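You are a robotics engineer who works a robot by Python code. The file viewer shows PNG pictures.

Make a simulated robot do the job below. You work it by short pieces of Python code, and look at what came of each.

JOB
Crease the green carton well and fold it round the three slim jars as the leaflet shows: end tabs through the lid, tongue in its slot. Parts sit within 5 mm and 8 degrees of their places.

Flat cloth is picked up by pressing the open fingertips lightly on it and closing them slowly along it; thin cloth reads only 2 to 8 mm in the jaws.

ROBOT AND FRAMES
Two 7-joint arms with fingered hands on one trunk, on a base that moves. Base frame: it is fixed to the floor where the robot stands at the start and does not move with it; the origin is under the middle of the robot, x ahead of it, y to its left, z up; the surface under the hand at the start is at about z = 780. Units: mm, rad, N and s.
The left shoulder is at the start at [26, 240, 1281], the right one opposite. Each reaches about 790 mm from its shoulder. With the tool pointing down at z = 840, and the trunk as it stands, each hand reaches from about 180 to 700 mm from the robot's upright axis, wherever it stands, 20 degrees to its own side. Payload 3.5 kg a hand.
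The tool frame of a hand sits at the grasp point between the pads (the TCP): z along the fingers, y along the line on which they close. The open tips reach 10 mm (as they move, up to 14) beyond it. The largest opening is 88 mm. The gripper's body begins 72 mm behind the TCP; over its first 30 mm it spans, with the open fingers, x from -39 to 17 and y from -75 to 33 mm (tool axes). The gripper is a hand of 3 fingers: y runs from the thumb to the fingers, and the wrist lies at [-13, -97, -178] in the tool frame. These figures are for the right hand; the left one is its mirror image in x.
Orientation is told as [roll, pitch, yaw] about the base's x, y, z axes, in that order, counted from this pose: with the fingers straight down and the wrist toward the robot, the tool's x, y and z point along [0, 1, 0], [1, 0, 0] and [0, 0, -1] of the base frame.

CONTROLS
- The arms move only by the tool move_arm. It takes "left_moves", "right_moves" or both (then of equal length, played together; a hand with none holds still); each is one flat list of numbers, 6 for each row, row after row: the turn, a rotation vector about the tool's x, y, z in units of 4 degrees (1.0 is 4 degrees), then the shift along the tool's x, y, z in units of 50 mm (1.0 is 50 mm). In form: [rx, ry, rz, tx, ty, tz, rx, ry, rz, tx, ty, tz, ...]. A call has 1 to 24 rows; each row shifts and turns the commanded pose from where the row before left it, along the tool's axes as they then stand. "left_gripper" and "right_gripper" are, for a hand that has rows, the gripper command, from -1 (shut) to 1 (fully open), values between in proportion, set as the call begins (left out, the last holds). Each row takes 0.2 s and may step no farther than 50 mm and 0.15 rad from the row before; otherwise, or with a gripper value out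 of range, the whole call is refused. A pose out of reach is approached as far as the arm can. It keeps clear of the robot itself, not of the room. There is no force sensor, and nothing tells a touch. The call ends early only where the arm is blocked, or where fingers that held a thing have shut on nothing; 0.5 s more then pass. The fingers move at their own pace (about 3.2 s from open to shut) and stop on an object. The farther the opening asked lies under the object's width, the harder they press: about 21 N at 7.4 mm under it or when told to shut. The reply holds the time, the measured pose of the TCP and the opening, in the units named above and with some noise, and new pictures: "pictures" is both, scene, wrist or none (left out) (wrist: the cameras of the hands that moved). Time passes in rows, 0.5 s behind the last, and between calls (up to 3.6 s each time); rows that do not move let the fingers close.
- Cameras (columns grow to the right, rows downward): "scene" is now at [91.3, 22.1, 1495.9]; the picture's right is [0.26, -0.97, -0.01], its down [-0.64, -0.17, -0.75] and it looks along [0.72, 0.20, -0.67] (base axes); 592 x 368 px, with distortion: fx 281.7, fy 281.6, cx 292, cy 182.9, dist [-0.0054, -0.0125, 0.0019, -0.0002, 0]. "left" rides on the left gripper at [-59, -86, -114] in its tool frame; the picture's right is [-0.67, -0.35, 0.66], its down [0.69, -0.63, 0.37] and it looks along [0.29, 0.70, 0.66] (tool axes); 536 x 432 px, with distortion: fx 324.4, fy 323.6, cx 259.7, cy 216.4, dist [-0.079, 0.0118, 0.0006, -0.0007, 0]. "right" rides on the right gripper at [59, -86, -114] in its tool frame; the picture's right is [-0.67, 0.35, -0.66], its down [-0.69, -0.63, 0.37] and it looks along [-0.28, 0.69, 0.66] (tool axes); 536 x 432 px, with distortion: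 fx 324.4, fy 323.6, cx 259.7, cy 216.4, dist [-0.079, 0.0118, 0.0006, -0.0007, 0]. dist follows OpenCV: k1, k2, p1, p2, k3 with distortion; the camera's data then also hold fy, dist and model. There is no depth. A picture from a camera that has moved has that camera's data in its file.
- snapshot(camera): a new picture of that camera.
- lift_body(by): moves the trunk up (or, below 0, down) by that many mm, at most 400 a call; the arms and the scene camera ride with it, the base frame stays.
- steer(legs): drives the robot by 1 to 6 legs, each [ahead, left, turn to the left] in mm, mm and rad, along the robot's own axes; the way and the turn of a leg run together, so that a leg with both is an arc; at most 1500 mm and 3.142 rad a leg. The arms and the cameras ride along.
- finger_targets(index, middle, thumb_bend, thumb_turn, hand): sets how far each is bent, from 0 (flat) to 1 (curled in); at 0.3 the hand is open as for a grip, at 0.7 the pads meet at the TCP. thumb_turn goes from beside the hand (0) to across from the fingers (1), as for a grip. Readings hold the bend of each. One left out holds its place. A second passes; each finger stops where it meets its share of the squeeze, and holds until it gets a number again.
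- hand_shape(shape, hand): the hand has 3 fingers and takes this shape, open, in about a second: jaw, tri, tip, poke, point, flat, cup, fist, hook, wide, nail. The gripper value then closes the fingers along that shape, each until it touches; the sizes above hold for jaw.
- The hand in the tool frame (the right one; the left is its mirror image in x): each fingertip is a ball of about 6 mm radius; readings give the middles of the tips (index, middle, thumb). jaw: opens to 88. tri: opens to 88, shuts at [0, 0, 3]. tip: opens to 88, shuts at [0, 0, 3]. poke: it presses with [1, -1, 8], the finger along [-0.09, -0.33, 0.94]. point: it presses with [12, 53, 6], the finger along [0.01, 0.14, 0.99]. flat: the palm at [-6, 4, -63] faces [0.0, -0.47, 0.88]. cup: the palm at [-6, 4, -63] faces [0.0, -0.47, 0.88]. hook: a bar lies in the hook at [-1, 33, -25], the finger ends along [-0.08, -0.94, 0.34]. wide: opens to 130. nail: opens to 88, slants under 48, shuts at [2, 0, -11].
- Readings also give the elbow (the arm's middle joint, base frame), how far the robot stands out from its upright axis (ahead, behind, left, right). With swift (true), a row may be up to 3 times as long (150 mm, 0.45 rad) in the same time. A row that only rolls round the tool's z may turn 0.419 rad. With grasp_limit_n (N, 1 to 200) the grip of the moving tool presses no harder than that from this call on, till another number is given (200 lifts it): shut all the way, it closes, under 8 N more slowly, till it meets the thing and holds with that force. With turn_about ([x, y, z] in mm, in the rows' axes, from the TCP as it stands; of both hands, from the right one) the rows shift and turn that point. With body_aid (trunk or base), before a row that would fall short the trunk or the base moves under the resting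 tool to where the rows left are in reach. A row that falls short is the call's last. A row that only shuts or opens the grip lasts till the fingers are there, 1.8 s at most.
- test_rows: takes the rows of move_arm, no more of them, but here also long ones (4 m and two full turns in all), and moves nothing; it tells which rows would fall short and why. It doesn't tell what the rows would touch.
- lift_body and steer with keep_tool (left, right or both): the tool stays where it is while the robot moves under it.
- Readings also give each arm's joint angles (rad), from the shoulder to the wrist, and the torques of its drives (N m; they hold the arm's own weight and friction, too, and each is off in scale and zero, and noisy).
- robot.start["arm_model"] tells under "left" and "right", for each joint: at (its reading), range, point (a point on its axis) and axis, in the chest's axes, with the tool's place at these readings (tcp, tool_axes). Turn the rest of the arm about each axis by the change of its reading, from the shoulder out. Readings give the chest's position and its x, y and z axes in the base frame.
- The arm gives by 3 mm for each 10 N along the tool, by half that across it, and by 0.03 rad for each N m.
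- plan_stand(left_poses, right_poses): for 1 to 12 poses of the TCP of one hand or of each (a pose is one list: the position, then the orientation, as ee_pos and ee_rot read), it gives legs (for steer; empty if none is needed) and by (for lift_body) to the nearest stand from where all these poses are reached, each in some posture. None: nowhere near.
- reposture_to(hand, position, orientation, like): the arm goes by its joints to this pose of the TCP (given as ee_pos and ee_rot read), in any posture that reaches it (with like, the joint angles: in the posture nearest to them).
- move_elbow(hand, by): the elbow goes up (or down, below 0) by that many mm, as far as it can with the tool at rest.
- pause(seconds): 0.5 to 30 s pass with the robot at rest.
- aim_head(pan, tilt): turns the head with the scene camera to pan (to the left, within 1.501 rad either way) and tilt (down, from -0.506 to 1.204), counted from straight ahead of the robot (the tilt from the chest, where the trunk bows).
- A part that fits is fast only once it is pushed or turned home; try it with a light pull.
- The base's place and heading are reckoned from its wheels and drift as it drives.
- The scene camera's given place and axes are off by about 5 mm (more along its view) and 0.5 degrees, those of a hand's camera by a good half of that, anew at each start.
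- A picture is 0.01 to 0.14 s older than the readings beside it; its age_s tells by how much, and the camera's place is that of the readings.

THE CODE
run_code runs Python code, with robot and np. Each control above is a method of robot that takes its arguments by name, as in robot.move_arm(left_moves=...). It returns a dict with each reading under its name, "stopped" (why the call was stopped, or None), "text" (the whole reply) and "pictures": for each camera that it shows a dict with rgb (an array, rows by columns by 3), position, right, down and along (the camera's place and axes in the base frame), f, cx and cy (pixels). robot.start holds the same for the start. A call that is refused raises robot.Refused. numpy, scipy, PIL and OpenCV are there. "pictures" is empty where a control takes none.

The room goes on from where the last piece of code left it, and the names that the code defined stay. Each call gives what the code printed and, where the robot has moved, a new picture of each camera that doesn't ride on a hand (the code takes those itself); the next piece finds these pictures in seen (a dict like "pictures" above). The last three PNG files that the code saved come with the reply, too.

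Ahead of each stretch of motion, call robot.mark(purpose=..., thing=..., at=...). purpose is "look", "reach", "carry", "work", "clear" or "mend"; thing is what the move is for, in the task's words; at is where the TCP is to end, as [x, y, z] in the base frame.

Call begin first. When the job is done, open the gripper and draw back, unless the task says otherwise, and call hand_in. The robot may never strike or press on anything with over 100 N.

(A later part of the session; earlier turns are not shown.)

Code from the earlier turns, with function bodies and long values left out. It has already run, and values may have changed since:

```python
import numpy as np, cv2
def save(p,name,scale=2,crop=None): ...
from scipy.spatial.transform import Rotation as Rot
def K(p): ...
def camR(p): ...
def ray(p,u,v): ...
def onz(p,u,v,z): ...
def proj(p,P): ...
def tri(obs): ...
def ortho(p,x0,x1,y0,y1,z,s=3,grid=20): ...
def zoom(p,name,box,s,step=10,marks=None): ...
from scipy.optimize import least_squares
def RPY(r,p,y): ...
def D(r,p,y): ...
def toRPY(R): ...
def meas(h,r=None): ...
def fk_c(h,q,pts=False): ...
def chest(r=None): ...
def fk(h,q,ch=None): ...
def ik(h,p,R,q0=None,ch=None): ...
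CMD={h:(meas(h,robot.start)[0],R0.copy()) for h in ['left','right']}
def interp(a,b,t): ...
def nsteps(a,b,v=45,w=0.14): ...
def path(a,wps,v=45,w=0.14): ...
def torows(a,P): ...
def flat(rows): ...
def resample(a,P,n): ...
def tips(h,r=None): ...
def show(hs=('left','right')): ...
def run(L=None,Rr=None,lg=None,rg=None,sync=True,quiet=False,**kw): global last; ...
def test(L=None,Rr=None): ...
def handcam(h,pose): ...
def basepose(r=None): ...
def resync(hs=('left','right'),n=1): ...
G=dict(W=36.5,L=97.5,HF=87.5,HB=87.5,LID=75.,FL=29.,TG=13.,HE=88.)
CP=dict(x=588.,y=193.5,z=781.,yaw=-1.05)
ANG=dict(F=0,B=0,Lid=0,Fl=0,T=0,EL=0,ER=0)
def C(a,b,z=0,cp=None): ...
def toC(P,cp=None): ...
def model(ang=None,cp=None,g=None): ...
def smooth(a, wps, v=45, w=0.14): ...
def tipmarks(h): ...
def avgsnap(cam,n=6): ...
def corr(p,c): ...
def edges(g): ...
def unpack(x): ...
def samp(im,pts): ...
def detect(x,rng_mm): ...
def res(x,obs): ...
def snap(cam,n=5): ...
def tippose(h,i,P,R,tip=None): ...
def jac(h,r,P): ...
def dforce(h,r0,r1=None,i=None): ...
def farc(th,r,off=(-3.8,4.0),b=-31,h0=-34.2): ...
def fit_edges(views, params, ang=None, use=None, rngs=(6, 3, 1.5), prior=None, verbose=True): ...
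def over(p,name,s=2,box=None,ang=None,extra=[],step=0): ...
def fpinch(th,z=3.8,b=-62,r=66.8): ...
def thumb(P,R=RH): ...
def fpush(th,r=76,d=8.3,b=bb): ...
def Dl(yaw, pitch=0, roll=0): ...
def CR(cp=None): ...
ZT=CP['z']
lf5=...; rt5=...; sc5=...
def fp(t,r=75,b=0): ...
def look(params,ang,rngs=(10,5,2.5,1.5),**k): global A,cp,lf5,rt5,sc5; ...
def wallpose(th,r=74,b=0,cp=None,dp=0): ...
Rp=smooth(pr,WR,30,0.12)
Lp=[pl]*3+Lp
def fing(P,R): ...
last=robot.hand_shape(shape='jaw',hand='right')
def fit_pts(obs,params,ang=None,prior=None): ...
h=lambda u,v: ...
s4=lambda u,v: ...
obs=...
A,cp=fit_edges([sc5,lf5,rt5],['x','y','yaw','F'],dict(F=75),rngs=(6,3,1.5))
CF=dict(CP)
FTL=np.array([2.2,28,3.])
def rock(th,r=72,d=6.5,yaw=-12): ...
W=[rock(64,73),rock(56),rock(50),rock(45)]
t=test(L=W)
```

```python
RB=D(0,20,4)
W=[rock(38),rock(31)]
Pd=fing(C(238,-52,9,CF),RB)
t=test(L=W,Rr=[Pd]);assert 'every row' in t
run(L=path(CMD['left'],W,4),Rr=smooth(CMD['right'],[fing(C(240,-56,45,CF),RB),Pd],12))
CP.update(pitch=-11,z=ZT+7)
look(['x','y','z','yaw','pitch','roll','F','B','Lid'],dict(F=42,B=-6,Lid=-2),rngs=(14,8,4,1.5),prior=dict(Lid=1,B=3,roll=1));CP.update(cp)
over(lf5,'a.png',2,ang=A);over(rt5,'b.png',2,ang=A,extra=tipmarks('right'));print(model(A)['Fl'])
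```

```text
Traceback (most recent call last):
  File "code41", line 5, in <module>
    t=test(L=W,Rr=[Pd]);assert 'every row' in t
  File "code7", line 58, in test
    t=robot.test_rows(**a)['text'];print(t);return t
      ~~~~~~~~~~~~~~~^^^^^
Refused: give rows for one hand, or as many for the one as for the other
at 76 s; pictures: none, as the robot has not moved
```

```python
def ok(L=None,Rr=None):
    for h,P in (('left',L),('right',Rr)):
        if P:
            t=robot.test_rows(**{h+'_moves':flat(torows(CMD[h],[(np.array(p[0],float),p[1]) for p in P]))})['text']
            assert 'every row' in t,t
ok(W,[Pd])
run(L=path(CMD['left'],W,4),Rr=smooth(CMD['right'],[fing(C(240,-56,45,CF),RB),Pd],12))
CP.update(pitch=-11,z=ZT+7)
look(['x','y','z','yaw','pitch','roll','F','B','Lid'],dict(F=42,B=-6,Lid=-2),rngs=(14,8,4,1.5),prior=dict(Lid=1,B=3,roll=1));CP.update(cp)
over(lf5,'a.png',2,ang=A);over(rt5,'b.png',2,ang=A,extra=tipmarks('right'));print(model(A)['Fl'])
```

```text
left pos [424.8 195.2 825.7] err [ 0.44 -2.64 -0.76] rpy [ -0.1  -0.1 -12.2] rerr 0.22 open 42.8 
   q [0.34, 0.25, -1.101, 2.4, 0.644, -2.431, 1.838] tau [5.68, -2.32, 0.73, 3.33, -0.12, -0.05, -0.03] elbow [286.2, 466.8, 854.7]
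right pos [741.2 149.4 808.7] err [ 0.83  0.61 -0.57] rpy [-0.1 20.1  3.8] rerr 0.22 open 83.1 
   q [1.703, 0.384, -1.911, 1.026, 1.927, -0.997, 1.236] tau [15.68, 4.84, 4.0, -1.62, -0.1, 0.13, -0.05] elbow [526.0, -40.6, 1145.3]
[132, 97, 20] 45.7 {'x': (546.07, 0.35), 'y': (196.27, 0.36), 'z': (781.24, 0.39), 'yaw': (1.12, 0.07), 'pitch': (0.14, 0.21), 'roll': (-0.08, 0.09), 'F': (29.61, 0.27), 'B': (0.23, 0.47), 'Lid': (-0.31, 0.7)}
t 79.0
[[746.33 103.17 781.13]
 [766.11 114.56 781.03]
 [773.82 180.72 780.91]
 [773.03 220.71 780.85]
 [762.74 286.53 780.79]
 [742.53 297.13 780.86]]
at 79 s; pictures: scene, a.png, b.png
```

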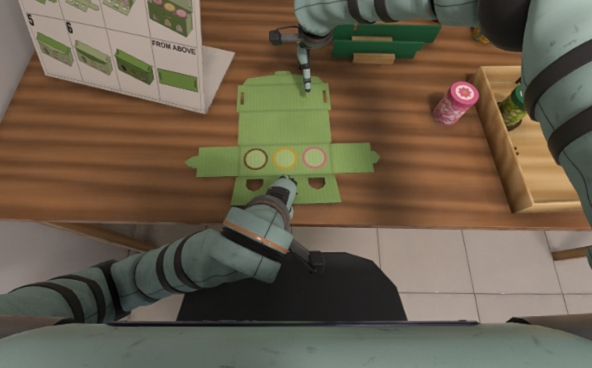

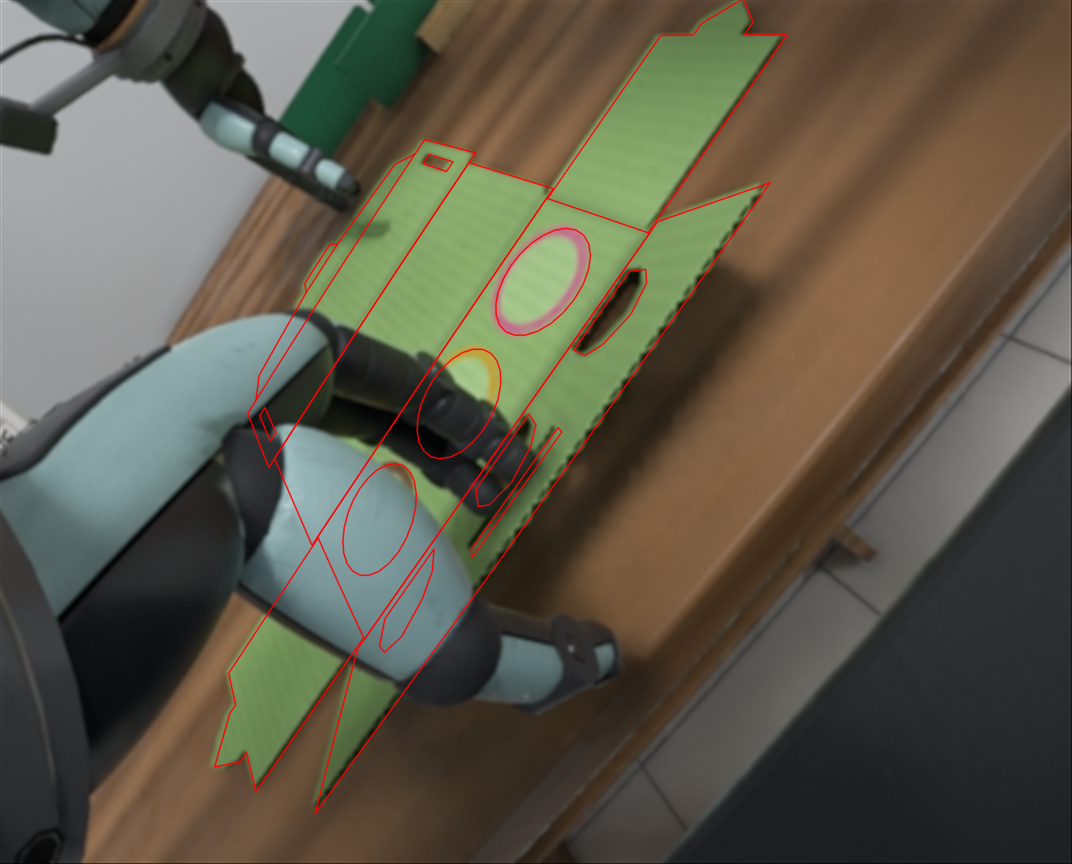

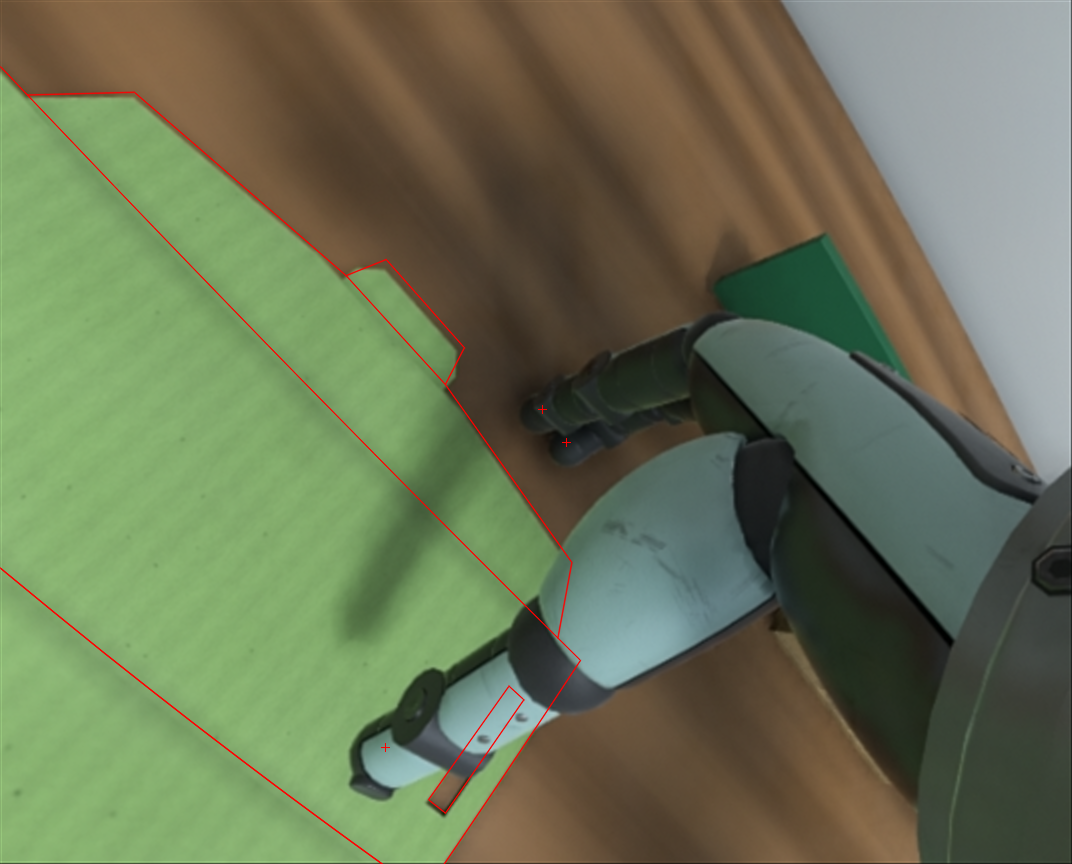

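```python
CP.update(z=ZT,pitch=0,roll=0)
robot.mark(purpose='clear',thing='green carton: front wall',at=list(rock(68)[0]))
run(L=path(CMD['left'],[rock(42),rock(55),rock(68)],10))
for f0 in (45,58):
    if f0==45: look(['x','y','yaw','F'],dict(F=f0))
    else: fit_edges([sc5,lf5,rt5],['x','y','yaw','F'],dict(F=f0),rngs=(10,5,2.5,1.5))
over(lf5,'a.png',2,ang=A);
```

```text
left pos [462.4 195.8 851.9] err [ 0.62 -2.96 -1.09] rpy [ -0.1  -0.  -12.2] rerr 0.21 open 42.8 
   q [0.386, 0.178, -0.934, 2.379, 0.775, -2.503, 1.759] tau [7.7, -2.24, 0.6, 3.21, -0.17, -0.02, 0.02] elbow [304.8, 447.4, 852.6]
[111, 87, 21] 44.5 {'x': (546.27, 0.33), 'y': (195.73, 0.36), 'yaw': (1.09, 0.06), 'F': (44.67, 0.12)}
t 80.7
[92, 62, 21] 27.4 {'x': (546.26, 0.33), 'y': (196.0, 0.39), 'yaw': (1.04, 0.07), 'F': (55.5, 0.19)}
at 81 s; pictures: scene, a.png
```

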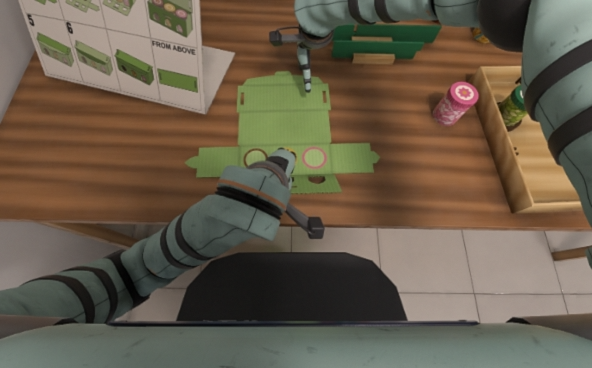

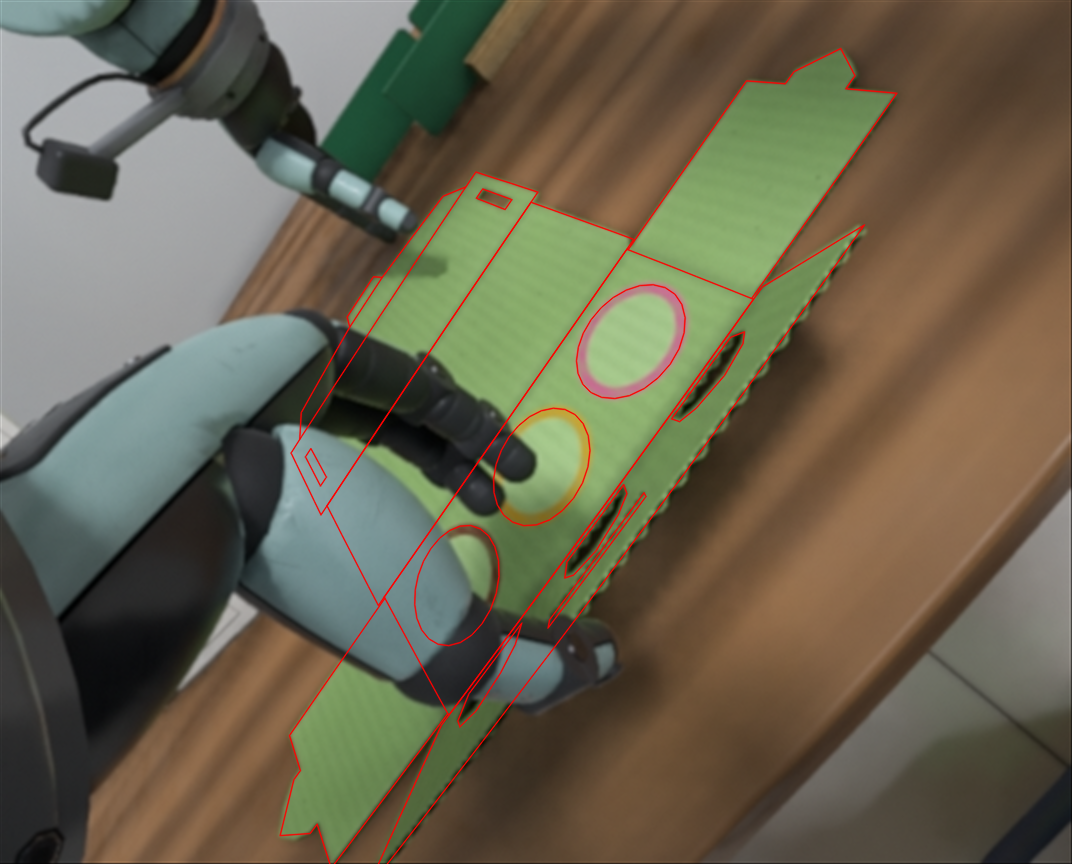

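```python
CP.update(x=546.3,y=196.0,yaw=1.08);ANG['F']=44.7
look(['x','y','yaw','F'],dict(F=45))
CMD['left']=meas('left');CMD['right']=meas('right')
IX=np.array([0.5,28,-10.6]);RN=D(0,6,-3)
def idx(P,R=None): return tippose('right',0,P,RN if R is None else R,IX)
RL=Dl(-34,1,-14);PL=(C(139,73,7),RL)
WL=[(CMD['left'][0]+[8,5,25],CMD['left'][1]),(C(90,80,75),RL),(PL[0]+[0,0,18],RL)]
AH=G['W']+G['HB']+G['LID']
ok(WL+[PL],[idx(C(AH+42,-35,20)),idx(C(AH+38,-35,4))])
last=robot.hand_shape(shape='nail',hand='right')
robot.mark(purpose='reach',thing='green carton: flap',at=list(idx(C(AH+38,-35,4))[0]))
run(L=smooth(CMD['left'],WL,28,0.1),Rr=path(CMD['right'],[idx(C(AH+42,-35,24))],3,0.025),lg=0.2,rg=0.0)
rl0=last;print(last['right_fingertips'])
run(L=path(CMD['left'],[PL],5),Rr=path(CMD['right'],[idx(C(AH+38,-35,3.7))],5))
print(toC(tips('left')),toC(tips('right')),dforce('left',rl0),dforce('right',rl0,i=0))
look(['x','y','yaw'],{});CP.update(cp)
over(lf5,'a.png',2);over(rt5,'b.png',2,extra=tipmarks('right'));
```

```text
[109, 87, 21] 45.2 {'x': (546.3, 0.33), 'y': (195.74, 0.37), 'yaw': (1.08, 0.06), 'F': (44.62, 0.12)}
t 80.7
left pos [684.4 274.1 807.4] err [0.5  2.49 1.6 ] rpy [-14.    0.9 -33.8] rerr 0.44 open 51.0 
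   q [0.642, 0.401, -0.358, 1.614, 1.223, -1.506, 0.508] tau [15.3, 3.15, 2.53, 3.15, 0.18, 0.3, -0.03] elbow [390.5, 509.0, 910.0]
right pos [757.8 166.9 798.7] err [-0.58  0.35  1.51] rpy [ 0.   6.1 -3. ] rerr 0.08 open 43.1 
   q [1.787, 0.311, -2.11, 1.136, 1.552, -0.82, 1.761] tau [15.47, 4.46, 3.51, -2.43, -0.15, 0.1, -0.03] elbow [526.4, -15.4, 1159.2]
[[0.8, 27.1, -10.4], [-6.8, -3.0, -39.2], [1.4, -28.4, -10.0]]
left pos [684.6 271.  793.1] err [ 0.7  -0.61  5.3 ] rpy [-13.8   0.1 -33.8] rerr 1.03 open 51.8 
   q [0.623, 0.389, -0.363, 1.585, 1.189, -1.443, 0.454] tau [6.52, 3.58, -0.28, -0.16, -0.33, -1.16, -0.09] elbow [385.9, 505.1, 905.4]
right pos [753.7 165.2 778. ] err [-0.68 -1.28  1.11] rpy [ 0.1  6.  -2.8] rerr 0.2 open 43.1 
   q [1.744, 0.288, -2.119, 1.107, 1.511, -0.803, 1.778] tau [15.21, 4.04, 3.61, -2.28, -0.16, 0.03, 0.04] elbow [524.4, -13.9, 1145.7]
[[162.99  49.85  10.55]
 [171.31  59.87   8.08]
 [112.52  90.95  10.24]] [[234.18 -35.07   4.88]
 [207.44 -41.6   36.49]
 [179.74 -31.47  10.12]] [ 1.93 -0.01 12.45] [ 0.    0.31 -0.07]
[139, 28, 13] 26.4 {'x': (545.81, 0.38), 'y': (195.47, 0.36), 'yaw': (1.14, 0.09)}
t 86.5
at 86 s; pictures: scene, a.png, b.png
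```

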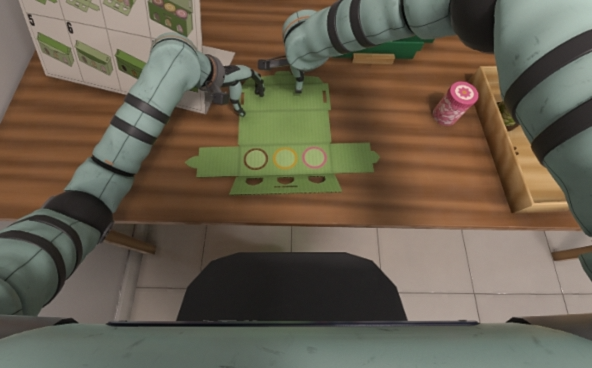

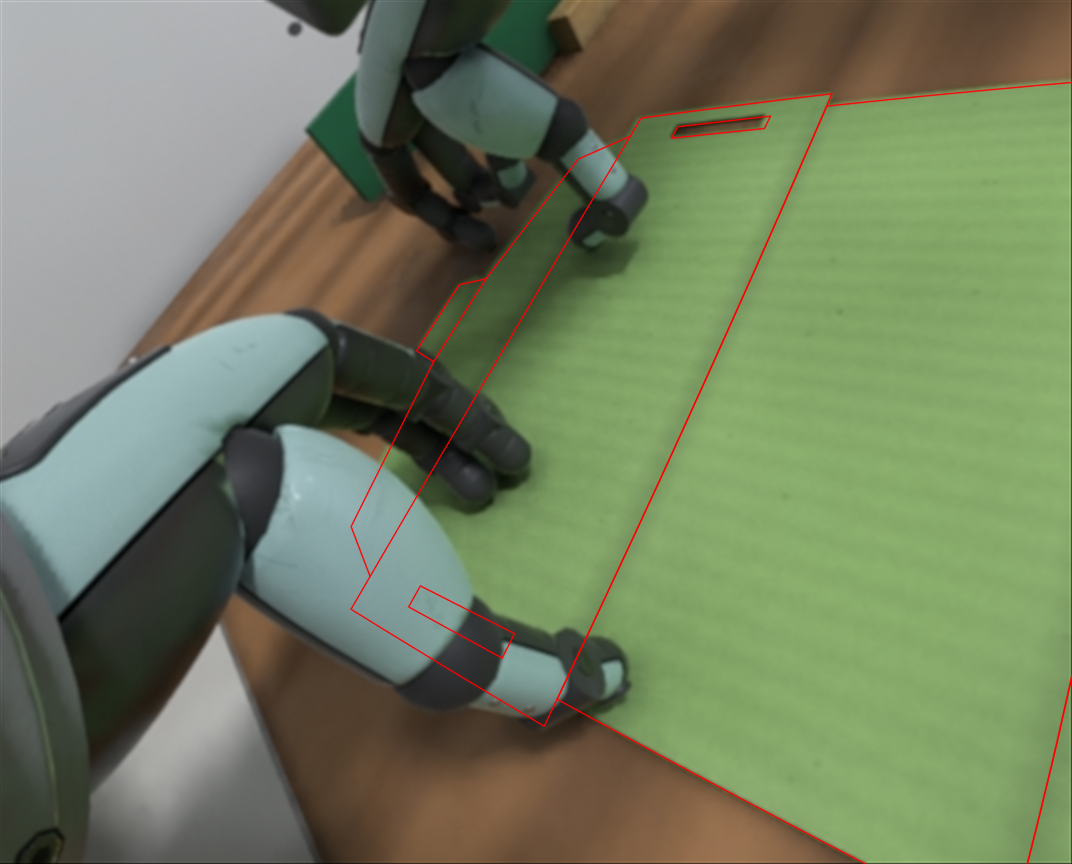

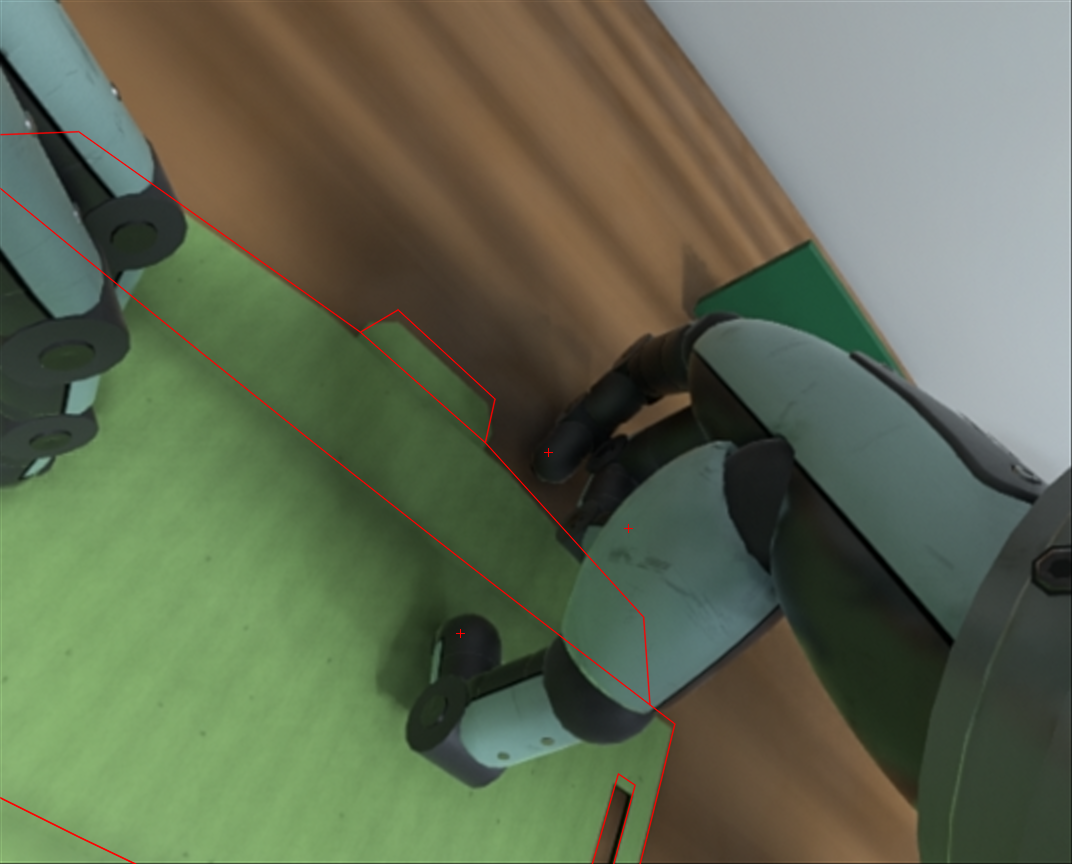

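```python
G['TG']=11
rr0=last
def flp(ph,R=24.3,off=(4.6,3.8),b=-34):
    t=np.radians(ph);return idx(C(AH+R*np.cos(t)+off[0],b,R*np.sin(t)+off[1]))
robot.mark(purpose='work',thing='green carton: crease the flap',at=list(flp(120)[0]))
run(Rr=[idx(C(AH+a,-34,z)) for a,z in ((36,1.8),(33,1.6),(31,1.6),(29,1.6))])
print(toC(tips('right')),dforce('right',rr0,i=0))
lf5=snap('left');zoom(lf5,'c.png',(190,70,340,180),7,0)
run(Rr=[flp(t) for t in (0,8,16,25,35,45)])
print(toC(tips('right')),dforce('right',rr0,i=0))
look(['x','y','yaw','Fl','Lid'],dict(Fl=40))
over(lf5,'a.png',4,(120,0,420,260),ang=A);over(rt5,'b.png',2,ang=A,extra=tipmarks('right'));
```

```text
right pos [744.5 165.9 778.9] err [-0.4  -1.11  4.11] rpy [-0.1  5.6 -2.8] rerr 0.44 open 44.2 
   q [1.77, 0.286, -2.155, 1.157, 1.482, -0.789, 1.85] tau [11.38, 3.1, 2.65, -0.84, 0.48, 0.01, -0.1] elbow [527.5, -10.8, 1155.4]
[[228.29 -35.59   5.87]
 [198.44 -40.31  37.41]
 [170.94 -30.23  10.83]] [2.95 1.15 4.71]
right pos [736.4 166.2 793.9] err [-1.29 -0.67 -0.27] rpy [ 0.1  6.  -2.8] rerr 0.27 open 43.1 
   q [1.815, 0.321, -2.149, 1.243, 1.484, -0.815, 1.888] tau [14.73, 4.44, 3.76, -2.77, -0.1, -0.02, -0.03] elbow [529.5, -16.0, 1170.3]
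[[218.62 -35.52  19.85]
 [190.58 -39.99  52.38]
 [161.84 -31.96  26.69]] [0.27 0.38 0.16]
[137, 29, 14] 25.6 {'x': (545.63, 0.46), 'y': (197.07, 0.36), 'yaw': (0.79, 0.1), 'Fl': (0.66, 1.09), 'Lid': (-0.07, 0.33)}
t 90.2
at 90 s; pictures: scene, c.png, a.png, b.png
```

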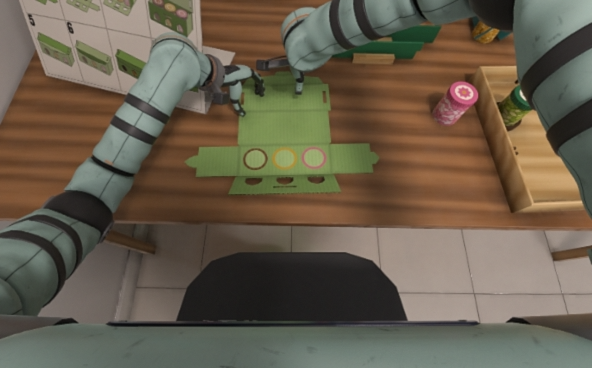

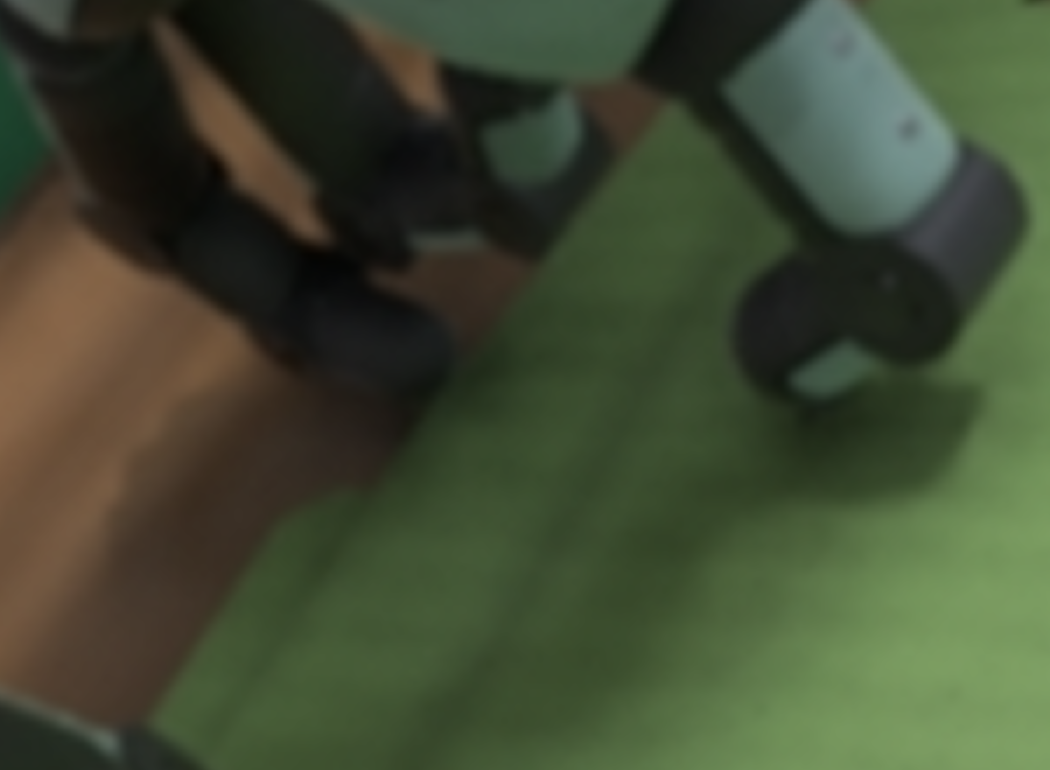

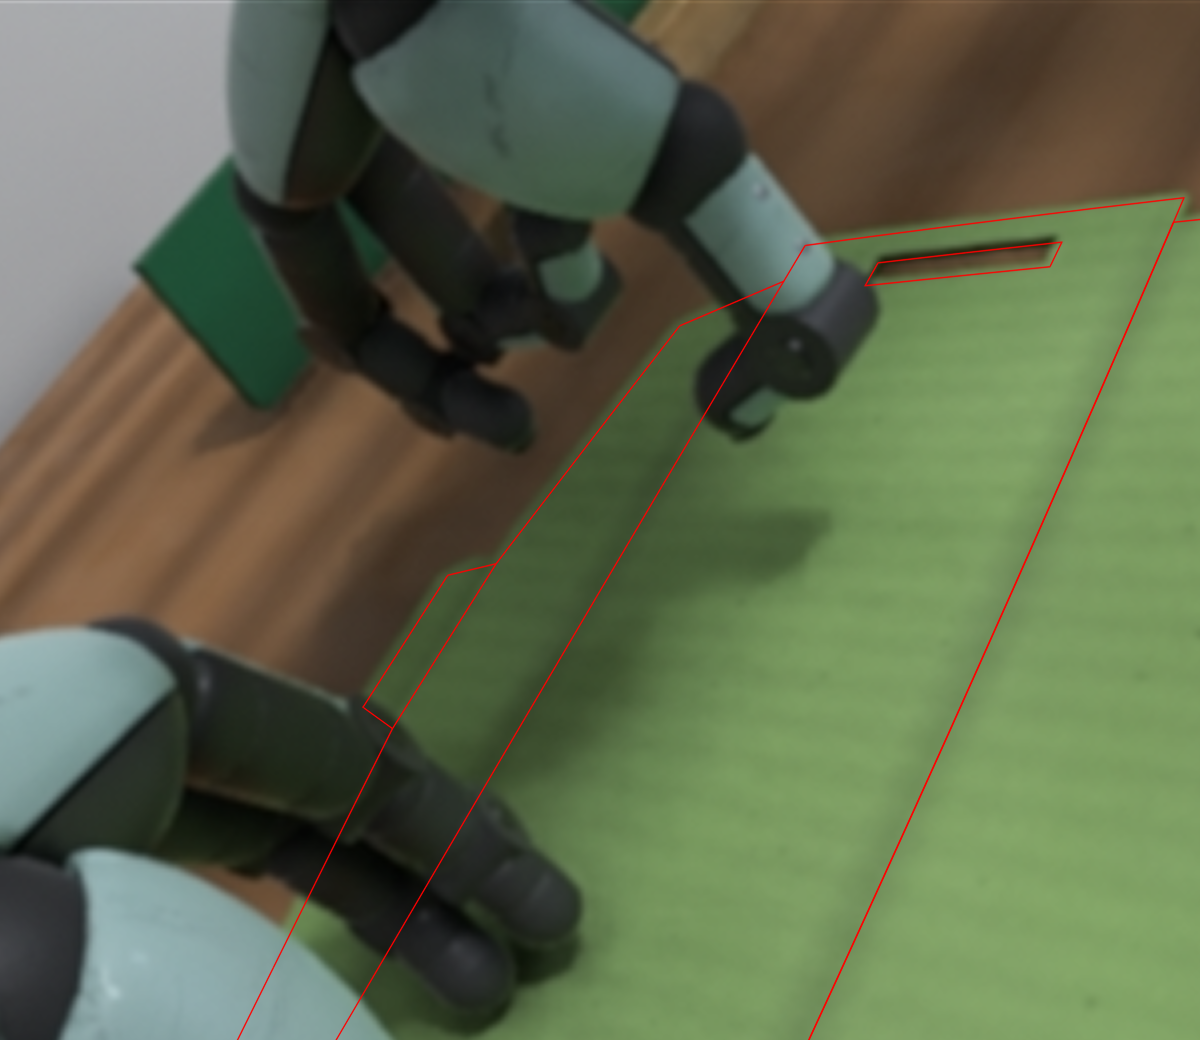

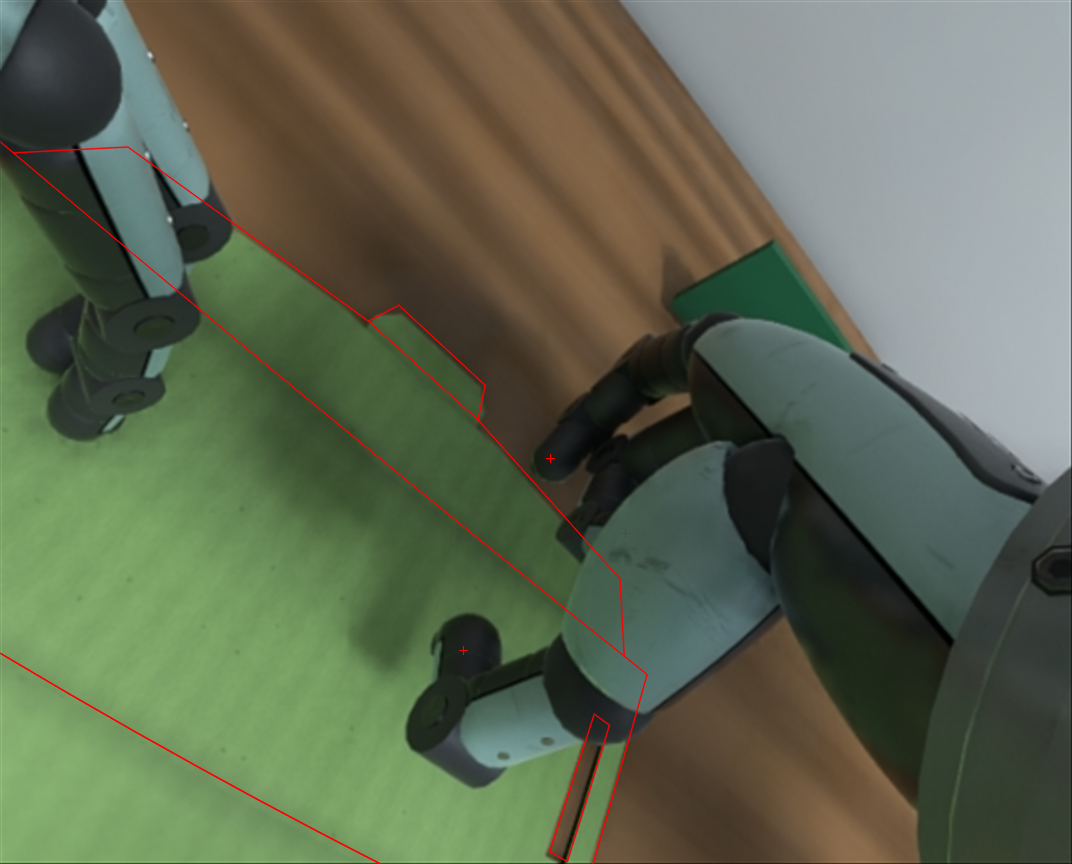

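```python
CP.update(x=545.8,y=196.5,yaw=0.9);CF=dict(CP)
RW=D(0,-12,0)
def wp(a,z,R=None,b=0,cp=None):
    R=RW if R is None else R;return (C(a,b,z,cp or CF)-R@np.array([0,0,3.]),R)
RT=D(0,-15,80);TH=np.array([0.7,-28.8,-10.8])
pl=CMD['left'];pr=CMD['right']
WL=[(pl[0]+[-4,2,30],pl[1]),wp(-30,115,D(0,-8,-8),b=20),wp(-84,92),wp(-83,57)]
WR=[(pr[0]+[-5,-25,25],D(0,2,12)),thumb((712,62,812),RT)]
ok(WL+[wp(-55,71),wp(-47,222,D(0,0,0))],WR+[thumb((712,121,786),RT)])
robot.mark(purpose='mend',thing='green carton: raise it by the front wall',at=list(wp(-55,71)[0]))
Lp=smooth(pl,WL,26,0.1);Rp=smooth(pr,WR,20,0.1)
run(L=Lp[:2],Rr=Rp[:2],quiet=True,lg=0.3)
run(L=Lp[2:],Rr=Rp[2:])
look(['x','y','yaw','F'],{})
over(lf5,'a.png',2,ang=A,extra=tipmarks('left'));print(toC(tips('left')))
```

```text
Traceback (most recent call last):
  File "code46", line 10, in <module>
    ok(WL+[wp(-55,71),wp(-47,222,D(0,0,0))],WR+[thumb((712,121,786),RT)])
    ~~^^^^^^^^^^^^^^^^^^^^^^^^^^^^^^^^^^^^^^^^^^^^^^^^^^^^^^^^^^^^^^^^^^^
  File "code42", line 6, in ok
    assert 'every row' in t,t
           ^^^^^^^^^^^^^^^^
AssertionError: left hand would fall short: row 6 (row 6: the arm would meet the robot's body; short by 92.0 mm and 0.122 rad; another posture of the arm reaches the last pose; with body_aid the robot looks for a place from which the rows are in reach)
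left fingertips at the last pose, as now bent (base frame): [[531.0, 191.0, 1002.0], [531.0, 205.0, 1002.0], [466.0, 196.0, 1003.0]]
at 90 s; pictures: scene
```

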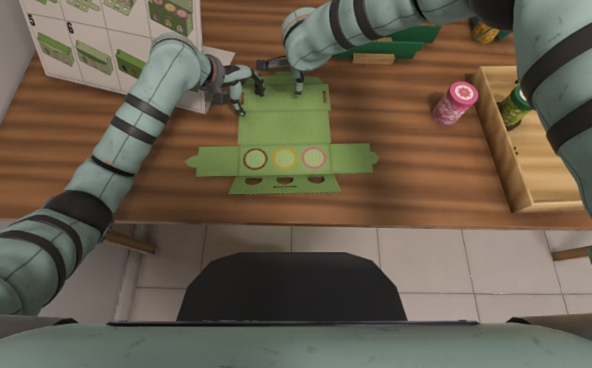

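```python
for pit,rol,a in [(-12,0,-40),(-12,-20,-47),(-8,-30,-47),(-12,-35,-47)]:
    R=Dl(0,pit,0)@Rot.from_rotvec([0,np.radians(rol),0]).as_matrix()
    print(pit,rol,R@np.array([13,-97,-178]))
    test(L=WL[:2]+[wp(-84,92,R),wp(-83,57,R),wp(-55,71,R),wp(a,150,R),wp(a,222,R),wp(-96,72,R)])
```

```text
-12 0 [-131.89   13.    153.94]
left hand would fall short: row 7, 8 (row 7: the arm would meet the robot's body; short by 65.0 mm and 0.0 rad; another posture of the arm reaches the last pose; with body_aid the robot looks for a place from which the rows are in reach)
left fingertips at the last pose, as now bent (base frame): [[481.0, 190.0, 859.0], [481.0, 204.0, 859.0], [418.0, 195.0, 846.0]]
-12 -20 [-128.73   73.1   139.09]
left hand would fall short: row 6, 7, 8 (row 6: the arm would meet the robot's body; short by 9.0 mm and 0.0 rad; another posture of the arm reaches the last pose; with body_aid the robot looks for a place from which the rows are in reach)
left fingertips at the last pose, as now bent (base frame): [[481.0, 191.0, 860.0], [482.0, 204.0, 856.0], [418.0, 196.0, 846.0]]
-8 -30 [-116.61  100.26  132.72]
left hand would fall short: row 3, 6, 7, 8 (row 3: the arm would meet the robot's body; short by 11.0 mm and 0.087 rad; another posture of the arm reaches the last pose; with body_aid the robot looks for a place from which the rows are in reach)
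left fingertips at the last pose, as now bent (base frame): [[481.0, 191.0, 859.0], [482.0, 203.0, 852.0], [417.0, 196.0, 848.0]]
-12 -35 [-123.65  112.75  115.16]
left hand would fall short: row 3, 6, 7, 8 (row 3: the arm would meet the robot's body; short by 18.0 mm and 0.175 rad; another posture of the arm reaches the last pose; with body_aid the robot looks for a place from which the rows are in reach)
left fingertips at the last pose, as now bent (base frame): [[481.0, 191.0, 861.0], [482.0, 203.0, 854.0], [418.0, 196.0, 846.0]]
at 90 s; pictures: scene
```

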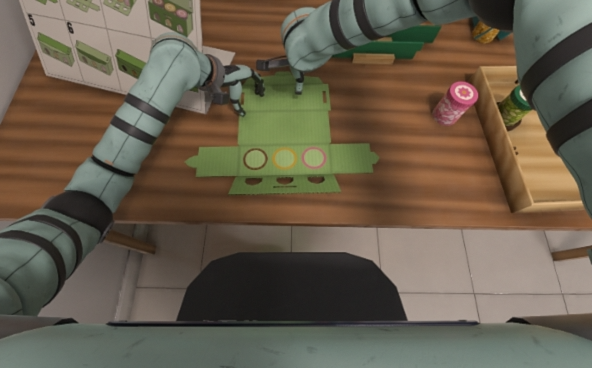

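```python
RW=D(0,-10,0);RT=D(0,-15,76)
WL=[(pl[0]+[-4,2,30],pl[1]),wp(-30,115,D(0,-8,-8),b=20),wp(-84,92),wp(-83,57)]
WR=[(pr[0]+[-8,-25,25],D(0,2,12)),thumb((680,68,792),RT)]
ok(WL+[wp(-55,71),wp(-45,146)],WR+[thumb((684,121,787),RT),thumb((738,121,787),RT)])
robot.mark(purpose='mend',thing='green carton: raise it by the front wall',at=list(wp(-45,146)[0]))
Lp=smooth(pl,WL,26,0.1);Rp=smooth(pr,WR,20,0.1)
run(L=Lp,Rr=Rp,lg=0.3)
run(L=path(CMD['left'],[wp(-57,70)],4),lg=-1,quiet=True)
run(L=smooth(CMD['left'],[wp(-50,95),wp(-45,146)],12))
CP.update(x=538,pitch=17,z=ZT+60)
look(['x','y','z','yaw','pitch','roll','F','B','Lid'],dict(F=65,B=3,Lid=2),rngs=(16,10,6,3,1.5),prior=dict(Lid=3,B=3,roll=3));CP.update(cp)
over(sc5,'a.png',4,(150,30,450,240),ang=A);over(rt5,'b.png',2,ang=A,extra=tipmarks('right'));print(model(A)['Lid'],tips('right'))
```

```text
left pos [462.6 194.8 841.4] err [ 0.31 -0.4   0.64] rpy [  0.3 -10.2   0.1] rerr 0.38 open 56.7 
   q [0.328, 0.175, -1.103, 2.325, 0.349, -2.41, 1.878] tau [5.2, -3.42, 0.73, 3.28, -0.18, -0.12, -0.06] elbow [279.9, 448.2, 847.3]
right pos [688.3  97.1 790.4] err [ 0.21 -0.44  1.38] rpy [  0.  -15.1  76. ] rerr 0.13 open 43.1 
   q [1.536, 0.794, -2.005, 1.361, 0.138, 0.471, 1.028] tau [13.79, 4.0, 4.55, -1.02, 0.17, 0.28, 0.01] elbow [499.2, -171.9, 1130.8]
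left pos [501.2 197.3 929.4] err [ 0.92  1.51 -0.36] rpy [  0.3 -10.2   0.1] rerr 0.38 open 0.1 
   q [0.41, -0.094, -0.843, 2.379, 0.565, -2.733, 1.74] tau [6.78, -4.42, -0.06, 2.3, -0.16, -0.05, -0.05] elbow [300.9, 368.4, 858.9]
[84, 54, 21] 28.4 {'x': (547.12, 0.33), 'y': (196.3, 0.39), 'z': (840.51, 0.35), 'yaw': (-1.32, 0.09), 'pitch': (17.8, 0.24), 'roll': (0.29, 0.09), 'F': (61.59, 0.33), 'B': (2.09, 0.36), 'Lid': (3.53, 0.44)}
t 98.4
[[663.22  85.58 805.19]
 [736.12  83.86 789.45]
 [741.43 299.8  790.5 ]
 [668.53 301.51 806.24]
 [663.22  85.58 805.19]] [[694.84 120.42 807.07]
 [691.78  82.48 827.45]
 [681.57  66.5  792.93]]
at 98 s; pictures: scene, a.png, b.png
```

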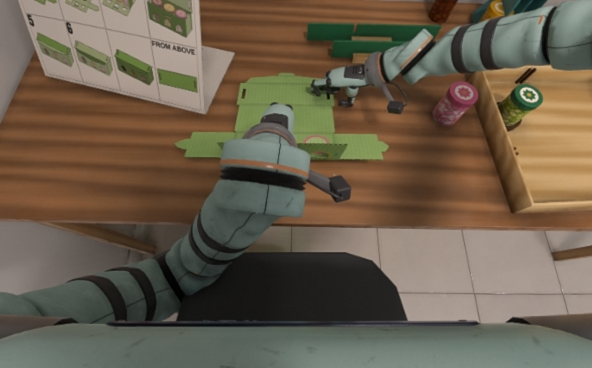

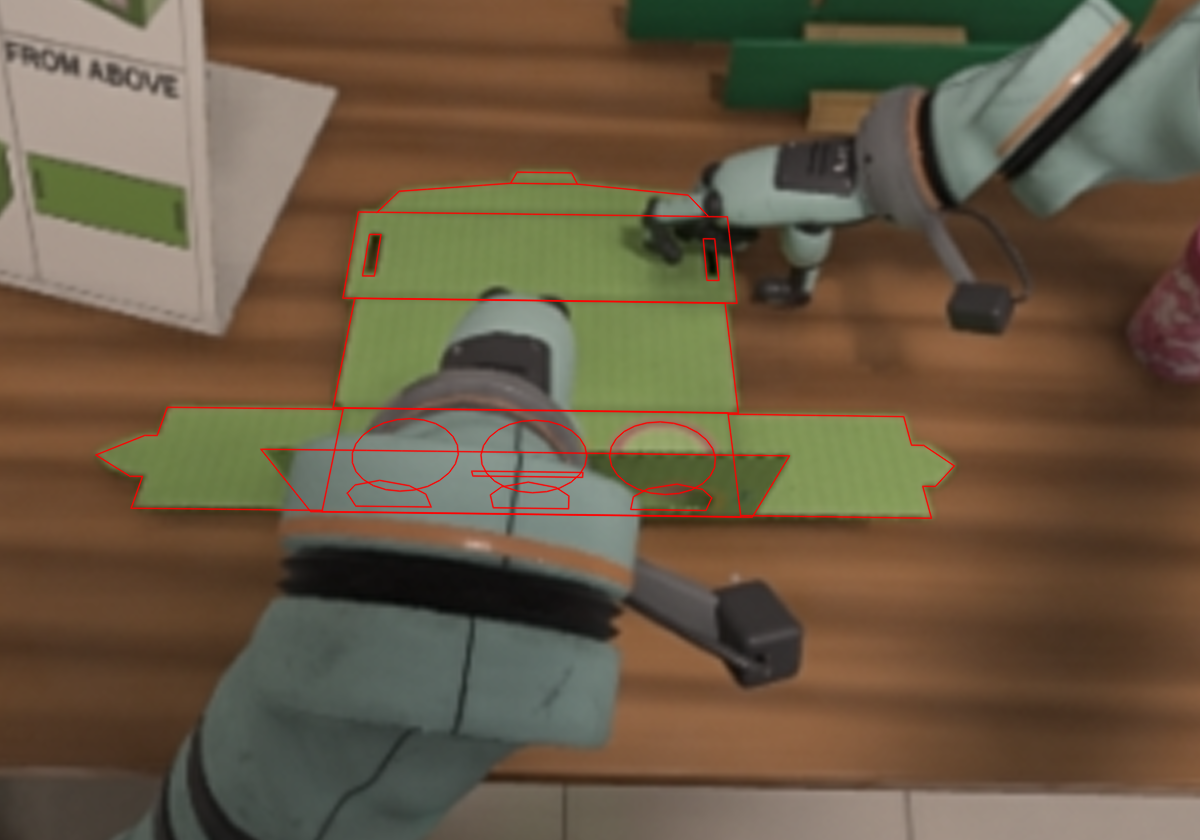

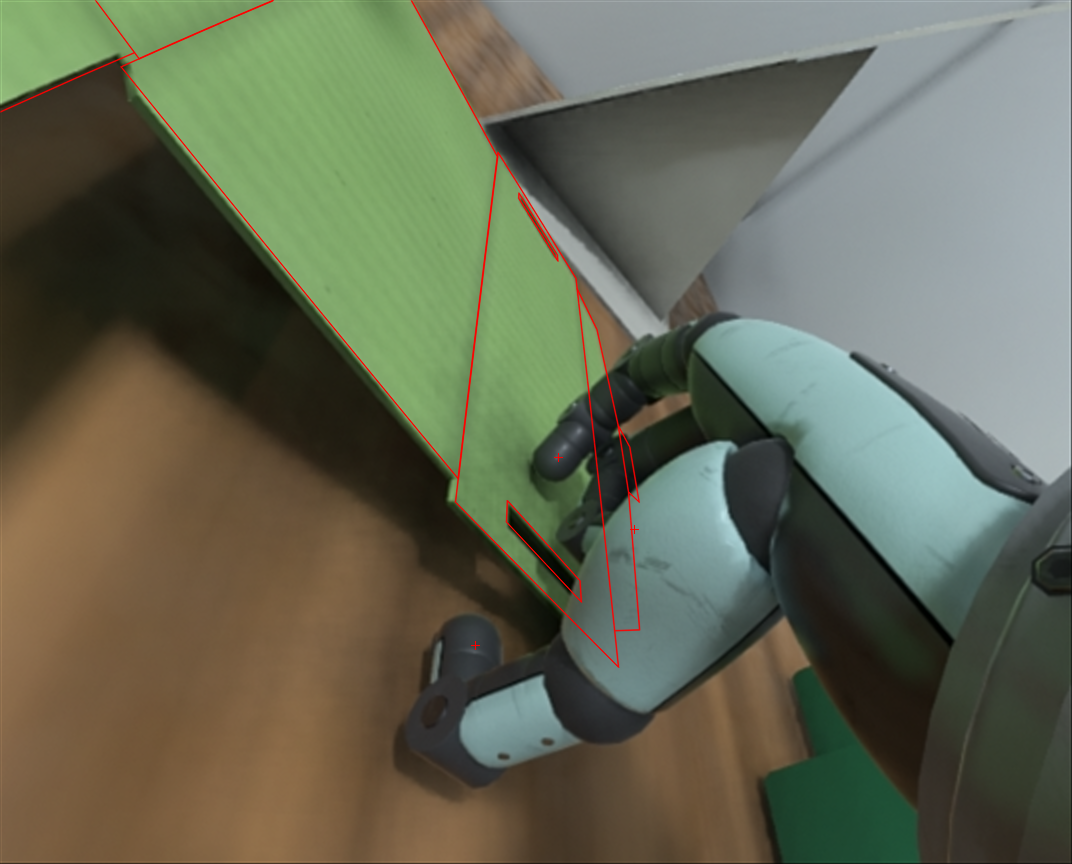

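```python
robot.mark(purpose='reach',thing='green carton: under the lid',at=list(thumb((690,95,787),RT)[0]))
last=robot.finger_targets(index=0.92,hand='right');print(last['right_fingertips'],last['right_bend'])
CMD['right']=(CMD['right'][0]+[0.5,-0.7,1.0],CMD['right'][1])
rr0=last
run(Rr=path(CMD['right'],[thumb((683,74,788.5),RT),thumb((688,95,788.5),RT)],7));print(tips('right'),dforce('right',rr0,i=2))
rt5=snap('right');zoom(rt5,'c.png',(130,180,380,400),4,0)
Lp=smooth(CMD['left'],[wp(-60,105),wp(-76,72)],10)
run(L=Lp,Rr=path(CMD['right'],[thumb((670,95,789.5),RT)],2.5))
CP.update(x=520,pitch=-2,z=ZT+2)
look(['x','y','z','yaw','pitch','roll','F','B','Lid'],dict(F=78,B=3,Lid=-1),rngs=(16,10,6,3,1.5),prior=dict(Lid=3,B=3,roll=3));CP.update(cp)
over(sc5,'a.png',4,(150,30,450,240),ang=A);over(rt5,'b.png',2,ang=A,extra=tipmarks('right'));print(model(A)['Lid'],tips('right'))
```

```text
[[5.4, -2.2, -24.1], [-6.8, -3.0, -39.2], [-0.8, -29.4, -10.6]] [0.83, 0.93, 0.38, 1.0]
right pos [695.5 124.  785.1] err [-0.59 -0.54 -0.42] rpy [  0.1 -15.1  76. ] rerr 0.17 open 14.9 
   q [1.538, 0.714, -2.0, 1.304, 0.152, 0.45, 1.061] tau [13.87, 4.62, 4.73, -1.02, 0.2, 0.25, -0.01] elbow [507.4, -151.7, 1128.5]
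[[686.47 104.04 816.16]
 [698.99 109.6  822.15]
 [688.75  93.58 787.66]] [-0.16 -0.33  0.32]
left pos [468.9 195.8 857.8] err [-0.39  0.49  2.04] rpy [  0.  -10.    0.1] rerr 0.06 open 0.1 
   q [0.382, 0.159, -1.077, 2.346, 0.482, -2.532, 1.955] tau [3.68, -1.28, 0.53, 1.08, 0.47, 0.24, -0.07] elbow [296.2, 438.5, 852.8]
right pos [678.8 125.4 786.4] err [ 0.71  0.86 -0.12] rpy [  0.  -15.1  75.9] rerr 0.19 open 14.9 
   q [1.527, 0.752, -1.983, 1.393, 0.166, 0.384, 1.054] tau [13.35, 3.93, 4.9, -0.92, 0.16, 0.34, -0.03] elbow [501.7, -164.1, 1127.2]
[86, 55, 16] 18.4 {'x': (519.85, 0.47), 'y': (196.53, 0.35), 'z': (783.65, 0.41), 'yaw': (0.39, 0.1), 'pitch': (-1.88, 0.33), 'roll': (-0.05, 0.11), 'F': (77.96, 0.44), 'B': (4.03, 0.46), 'Lid': (2.91, 0.61)}
t 103.6
[[643.89  89.38 793.95]
 [717.61  89.89 805.39]
 [716.15 305.88 805.21]
 [642.43 305.37 793.77]
 [643.89  89.38 793.95]] [[669.66 105.48 817.45]
 [682.19 111.01 823.46]
 [671.97  95.   788.96]]
at 104 s; pictures: scene, c.png, a.png, b.png
```

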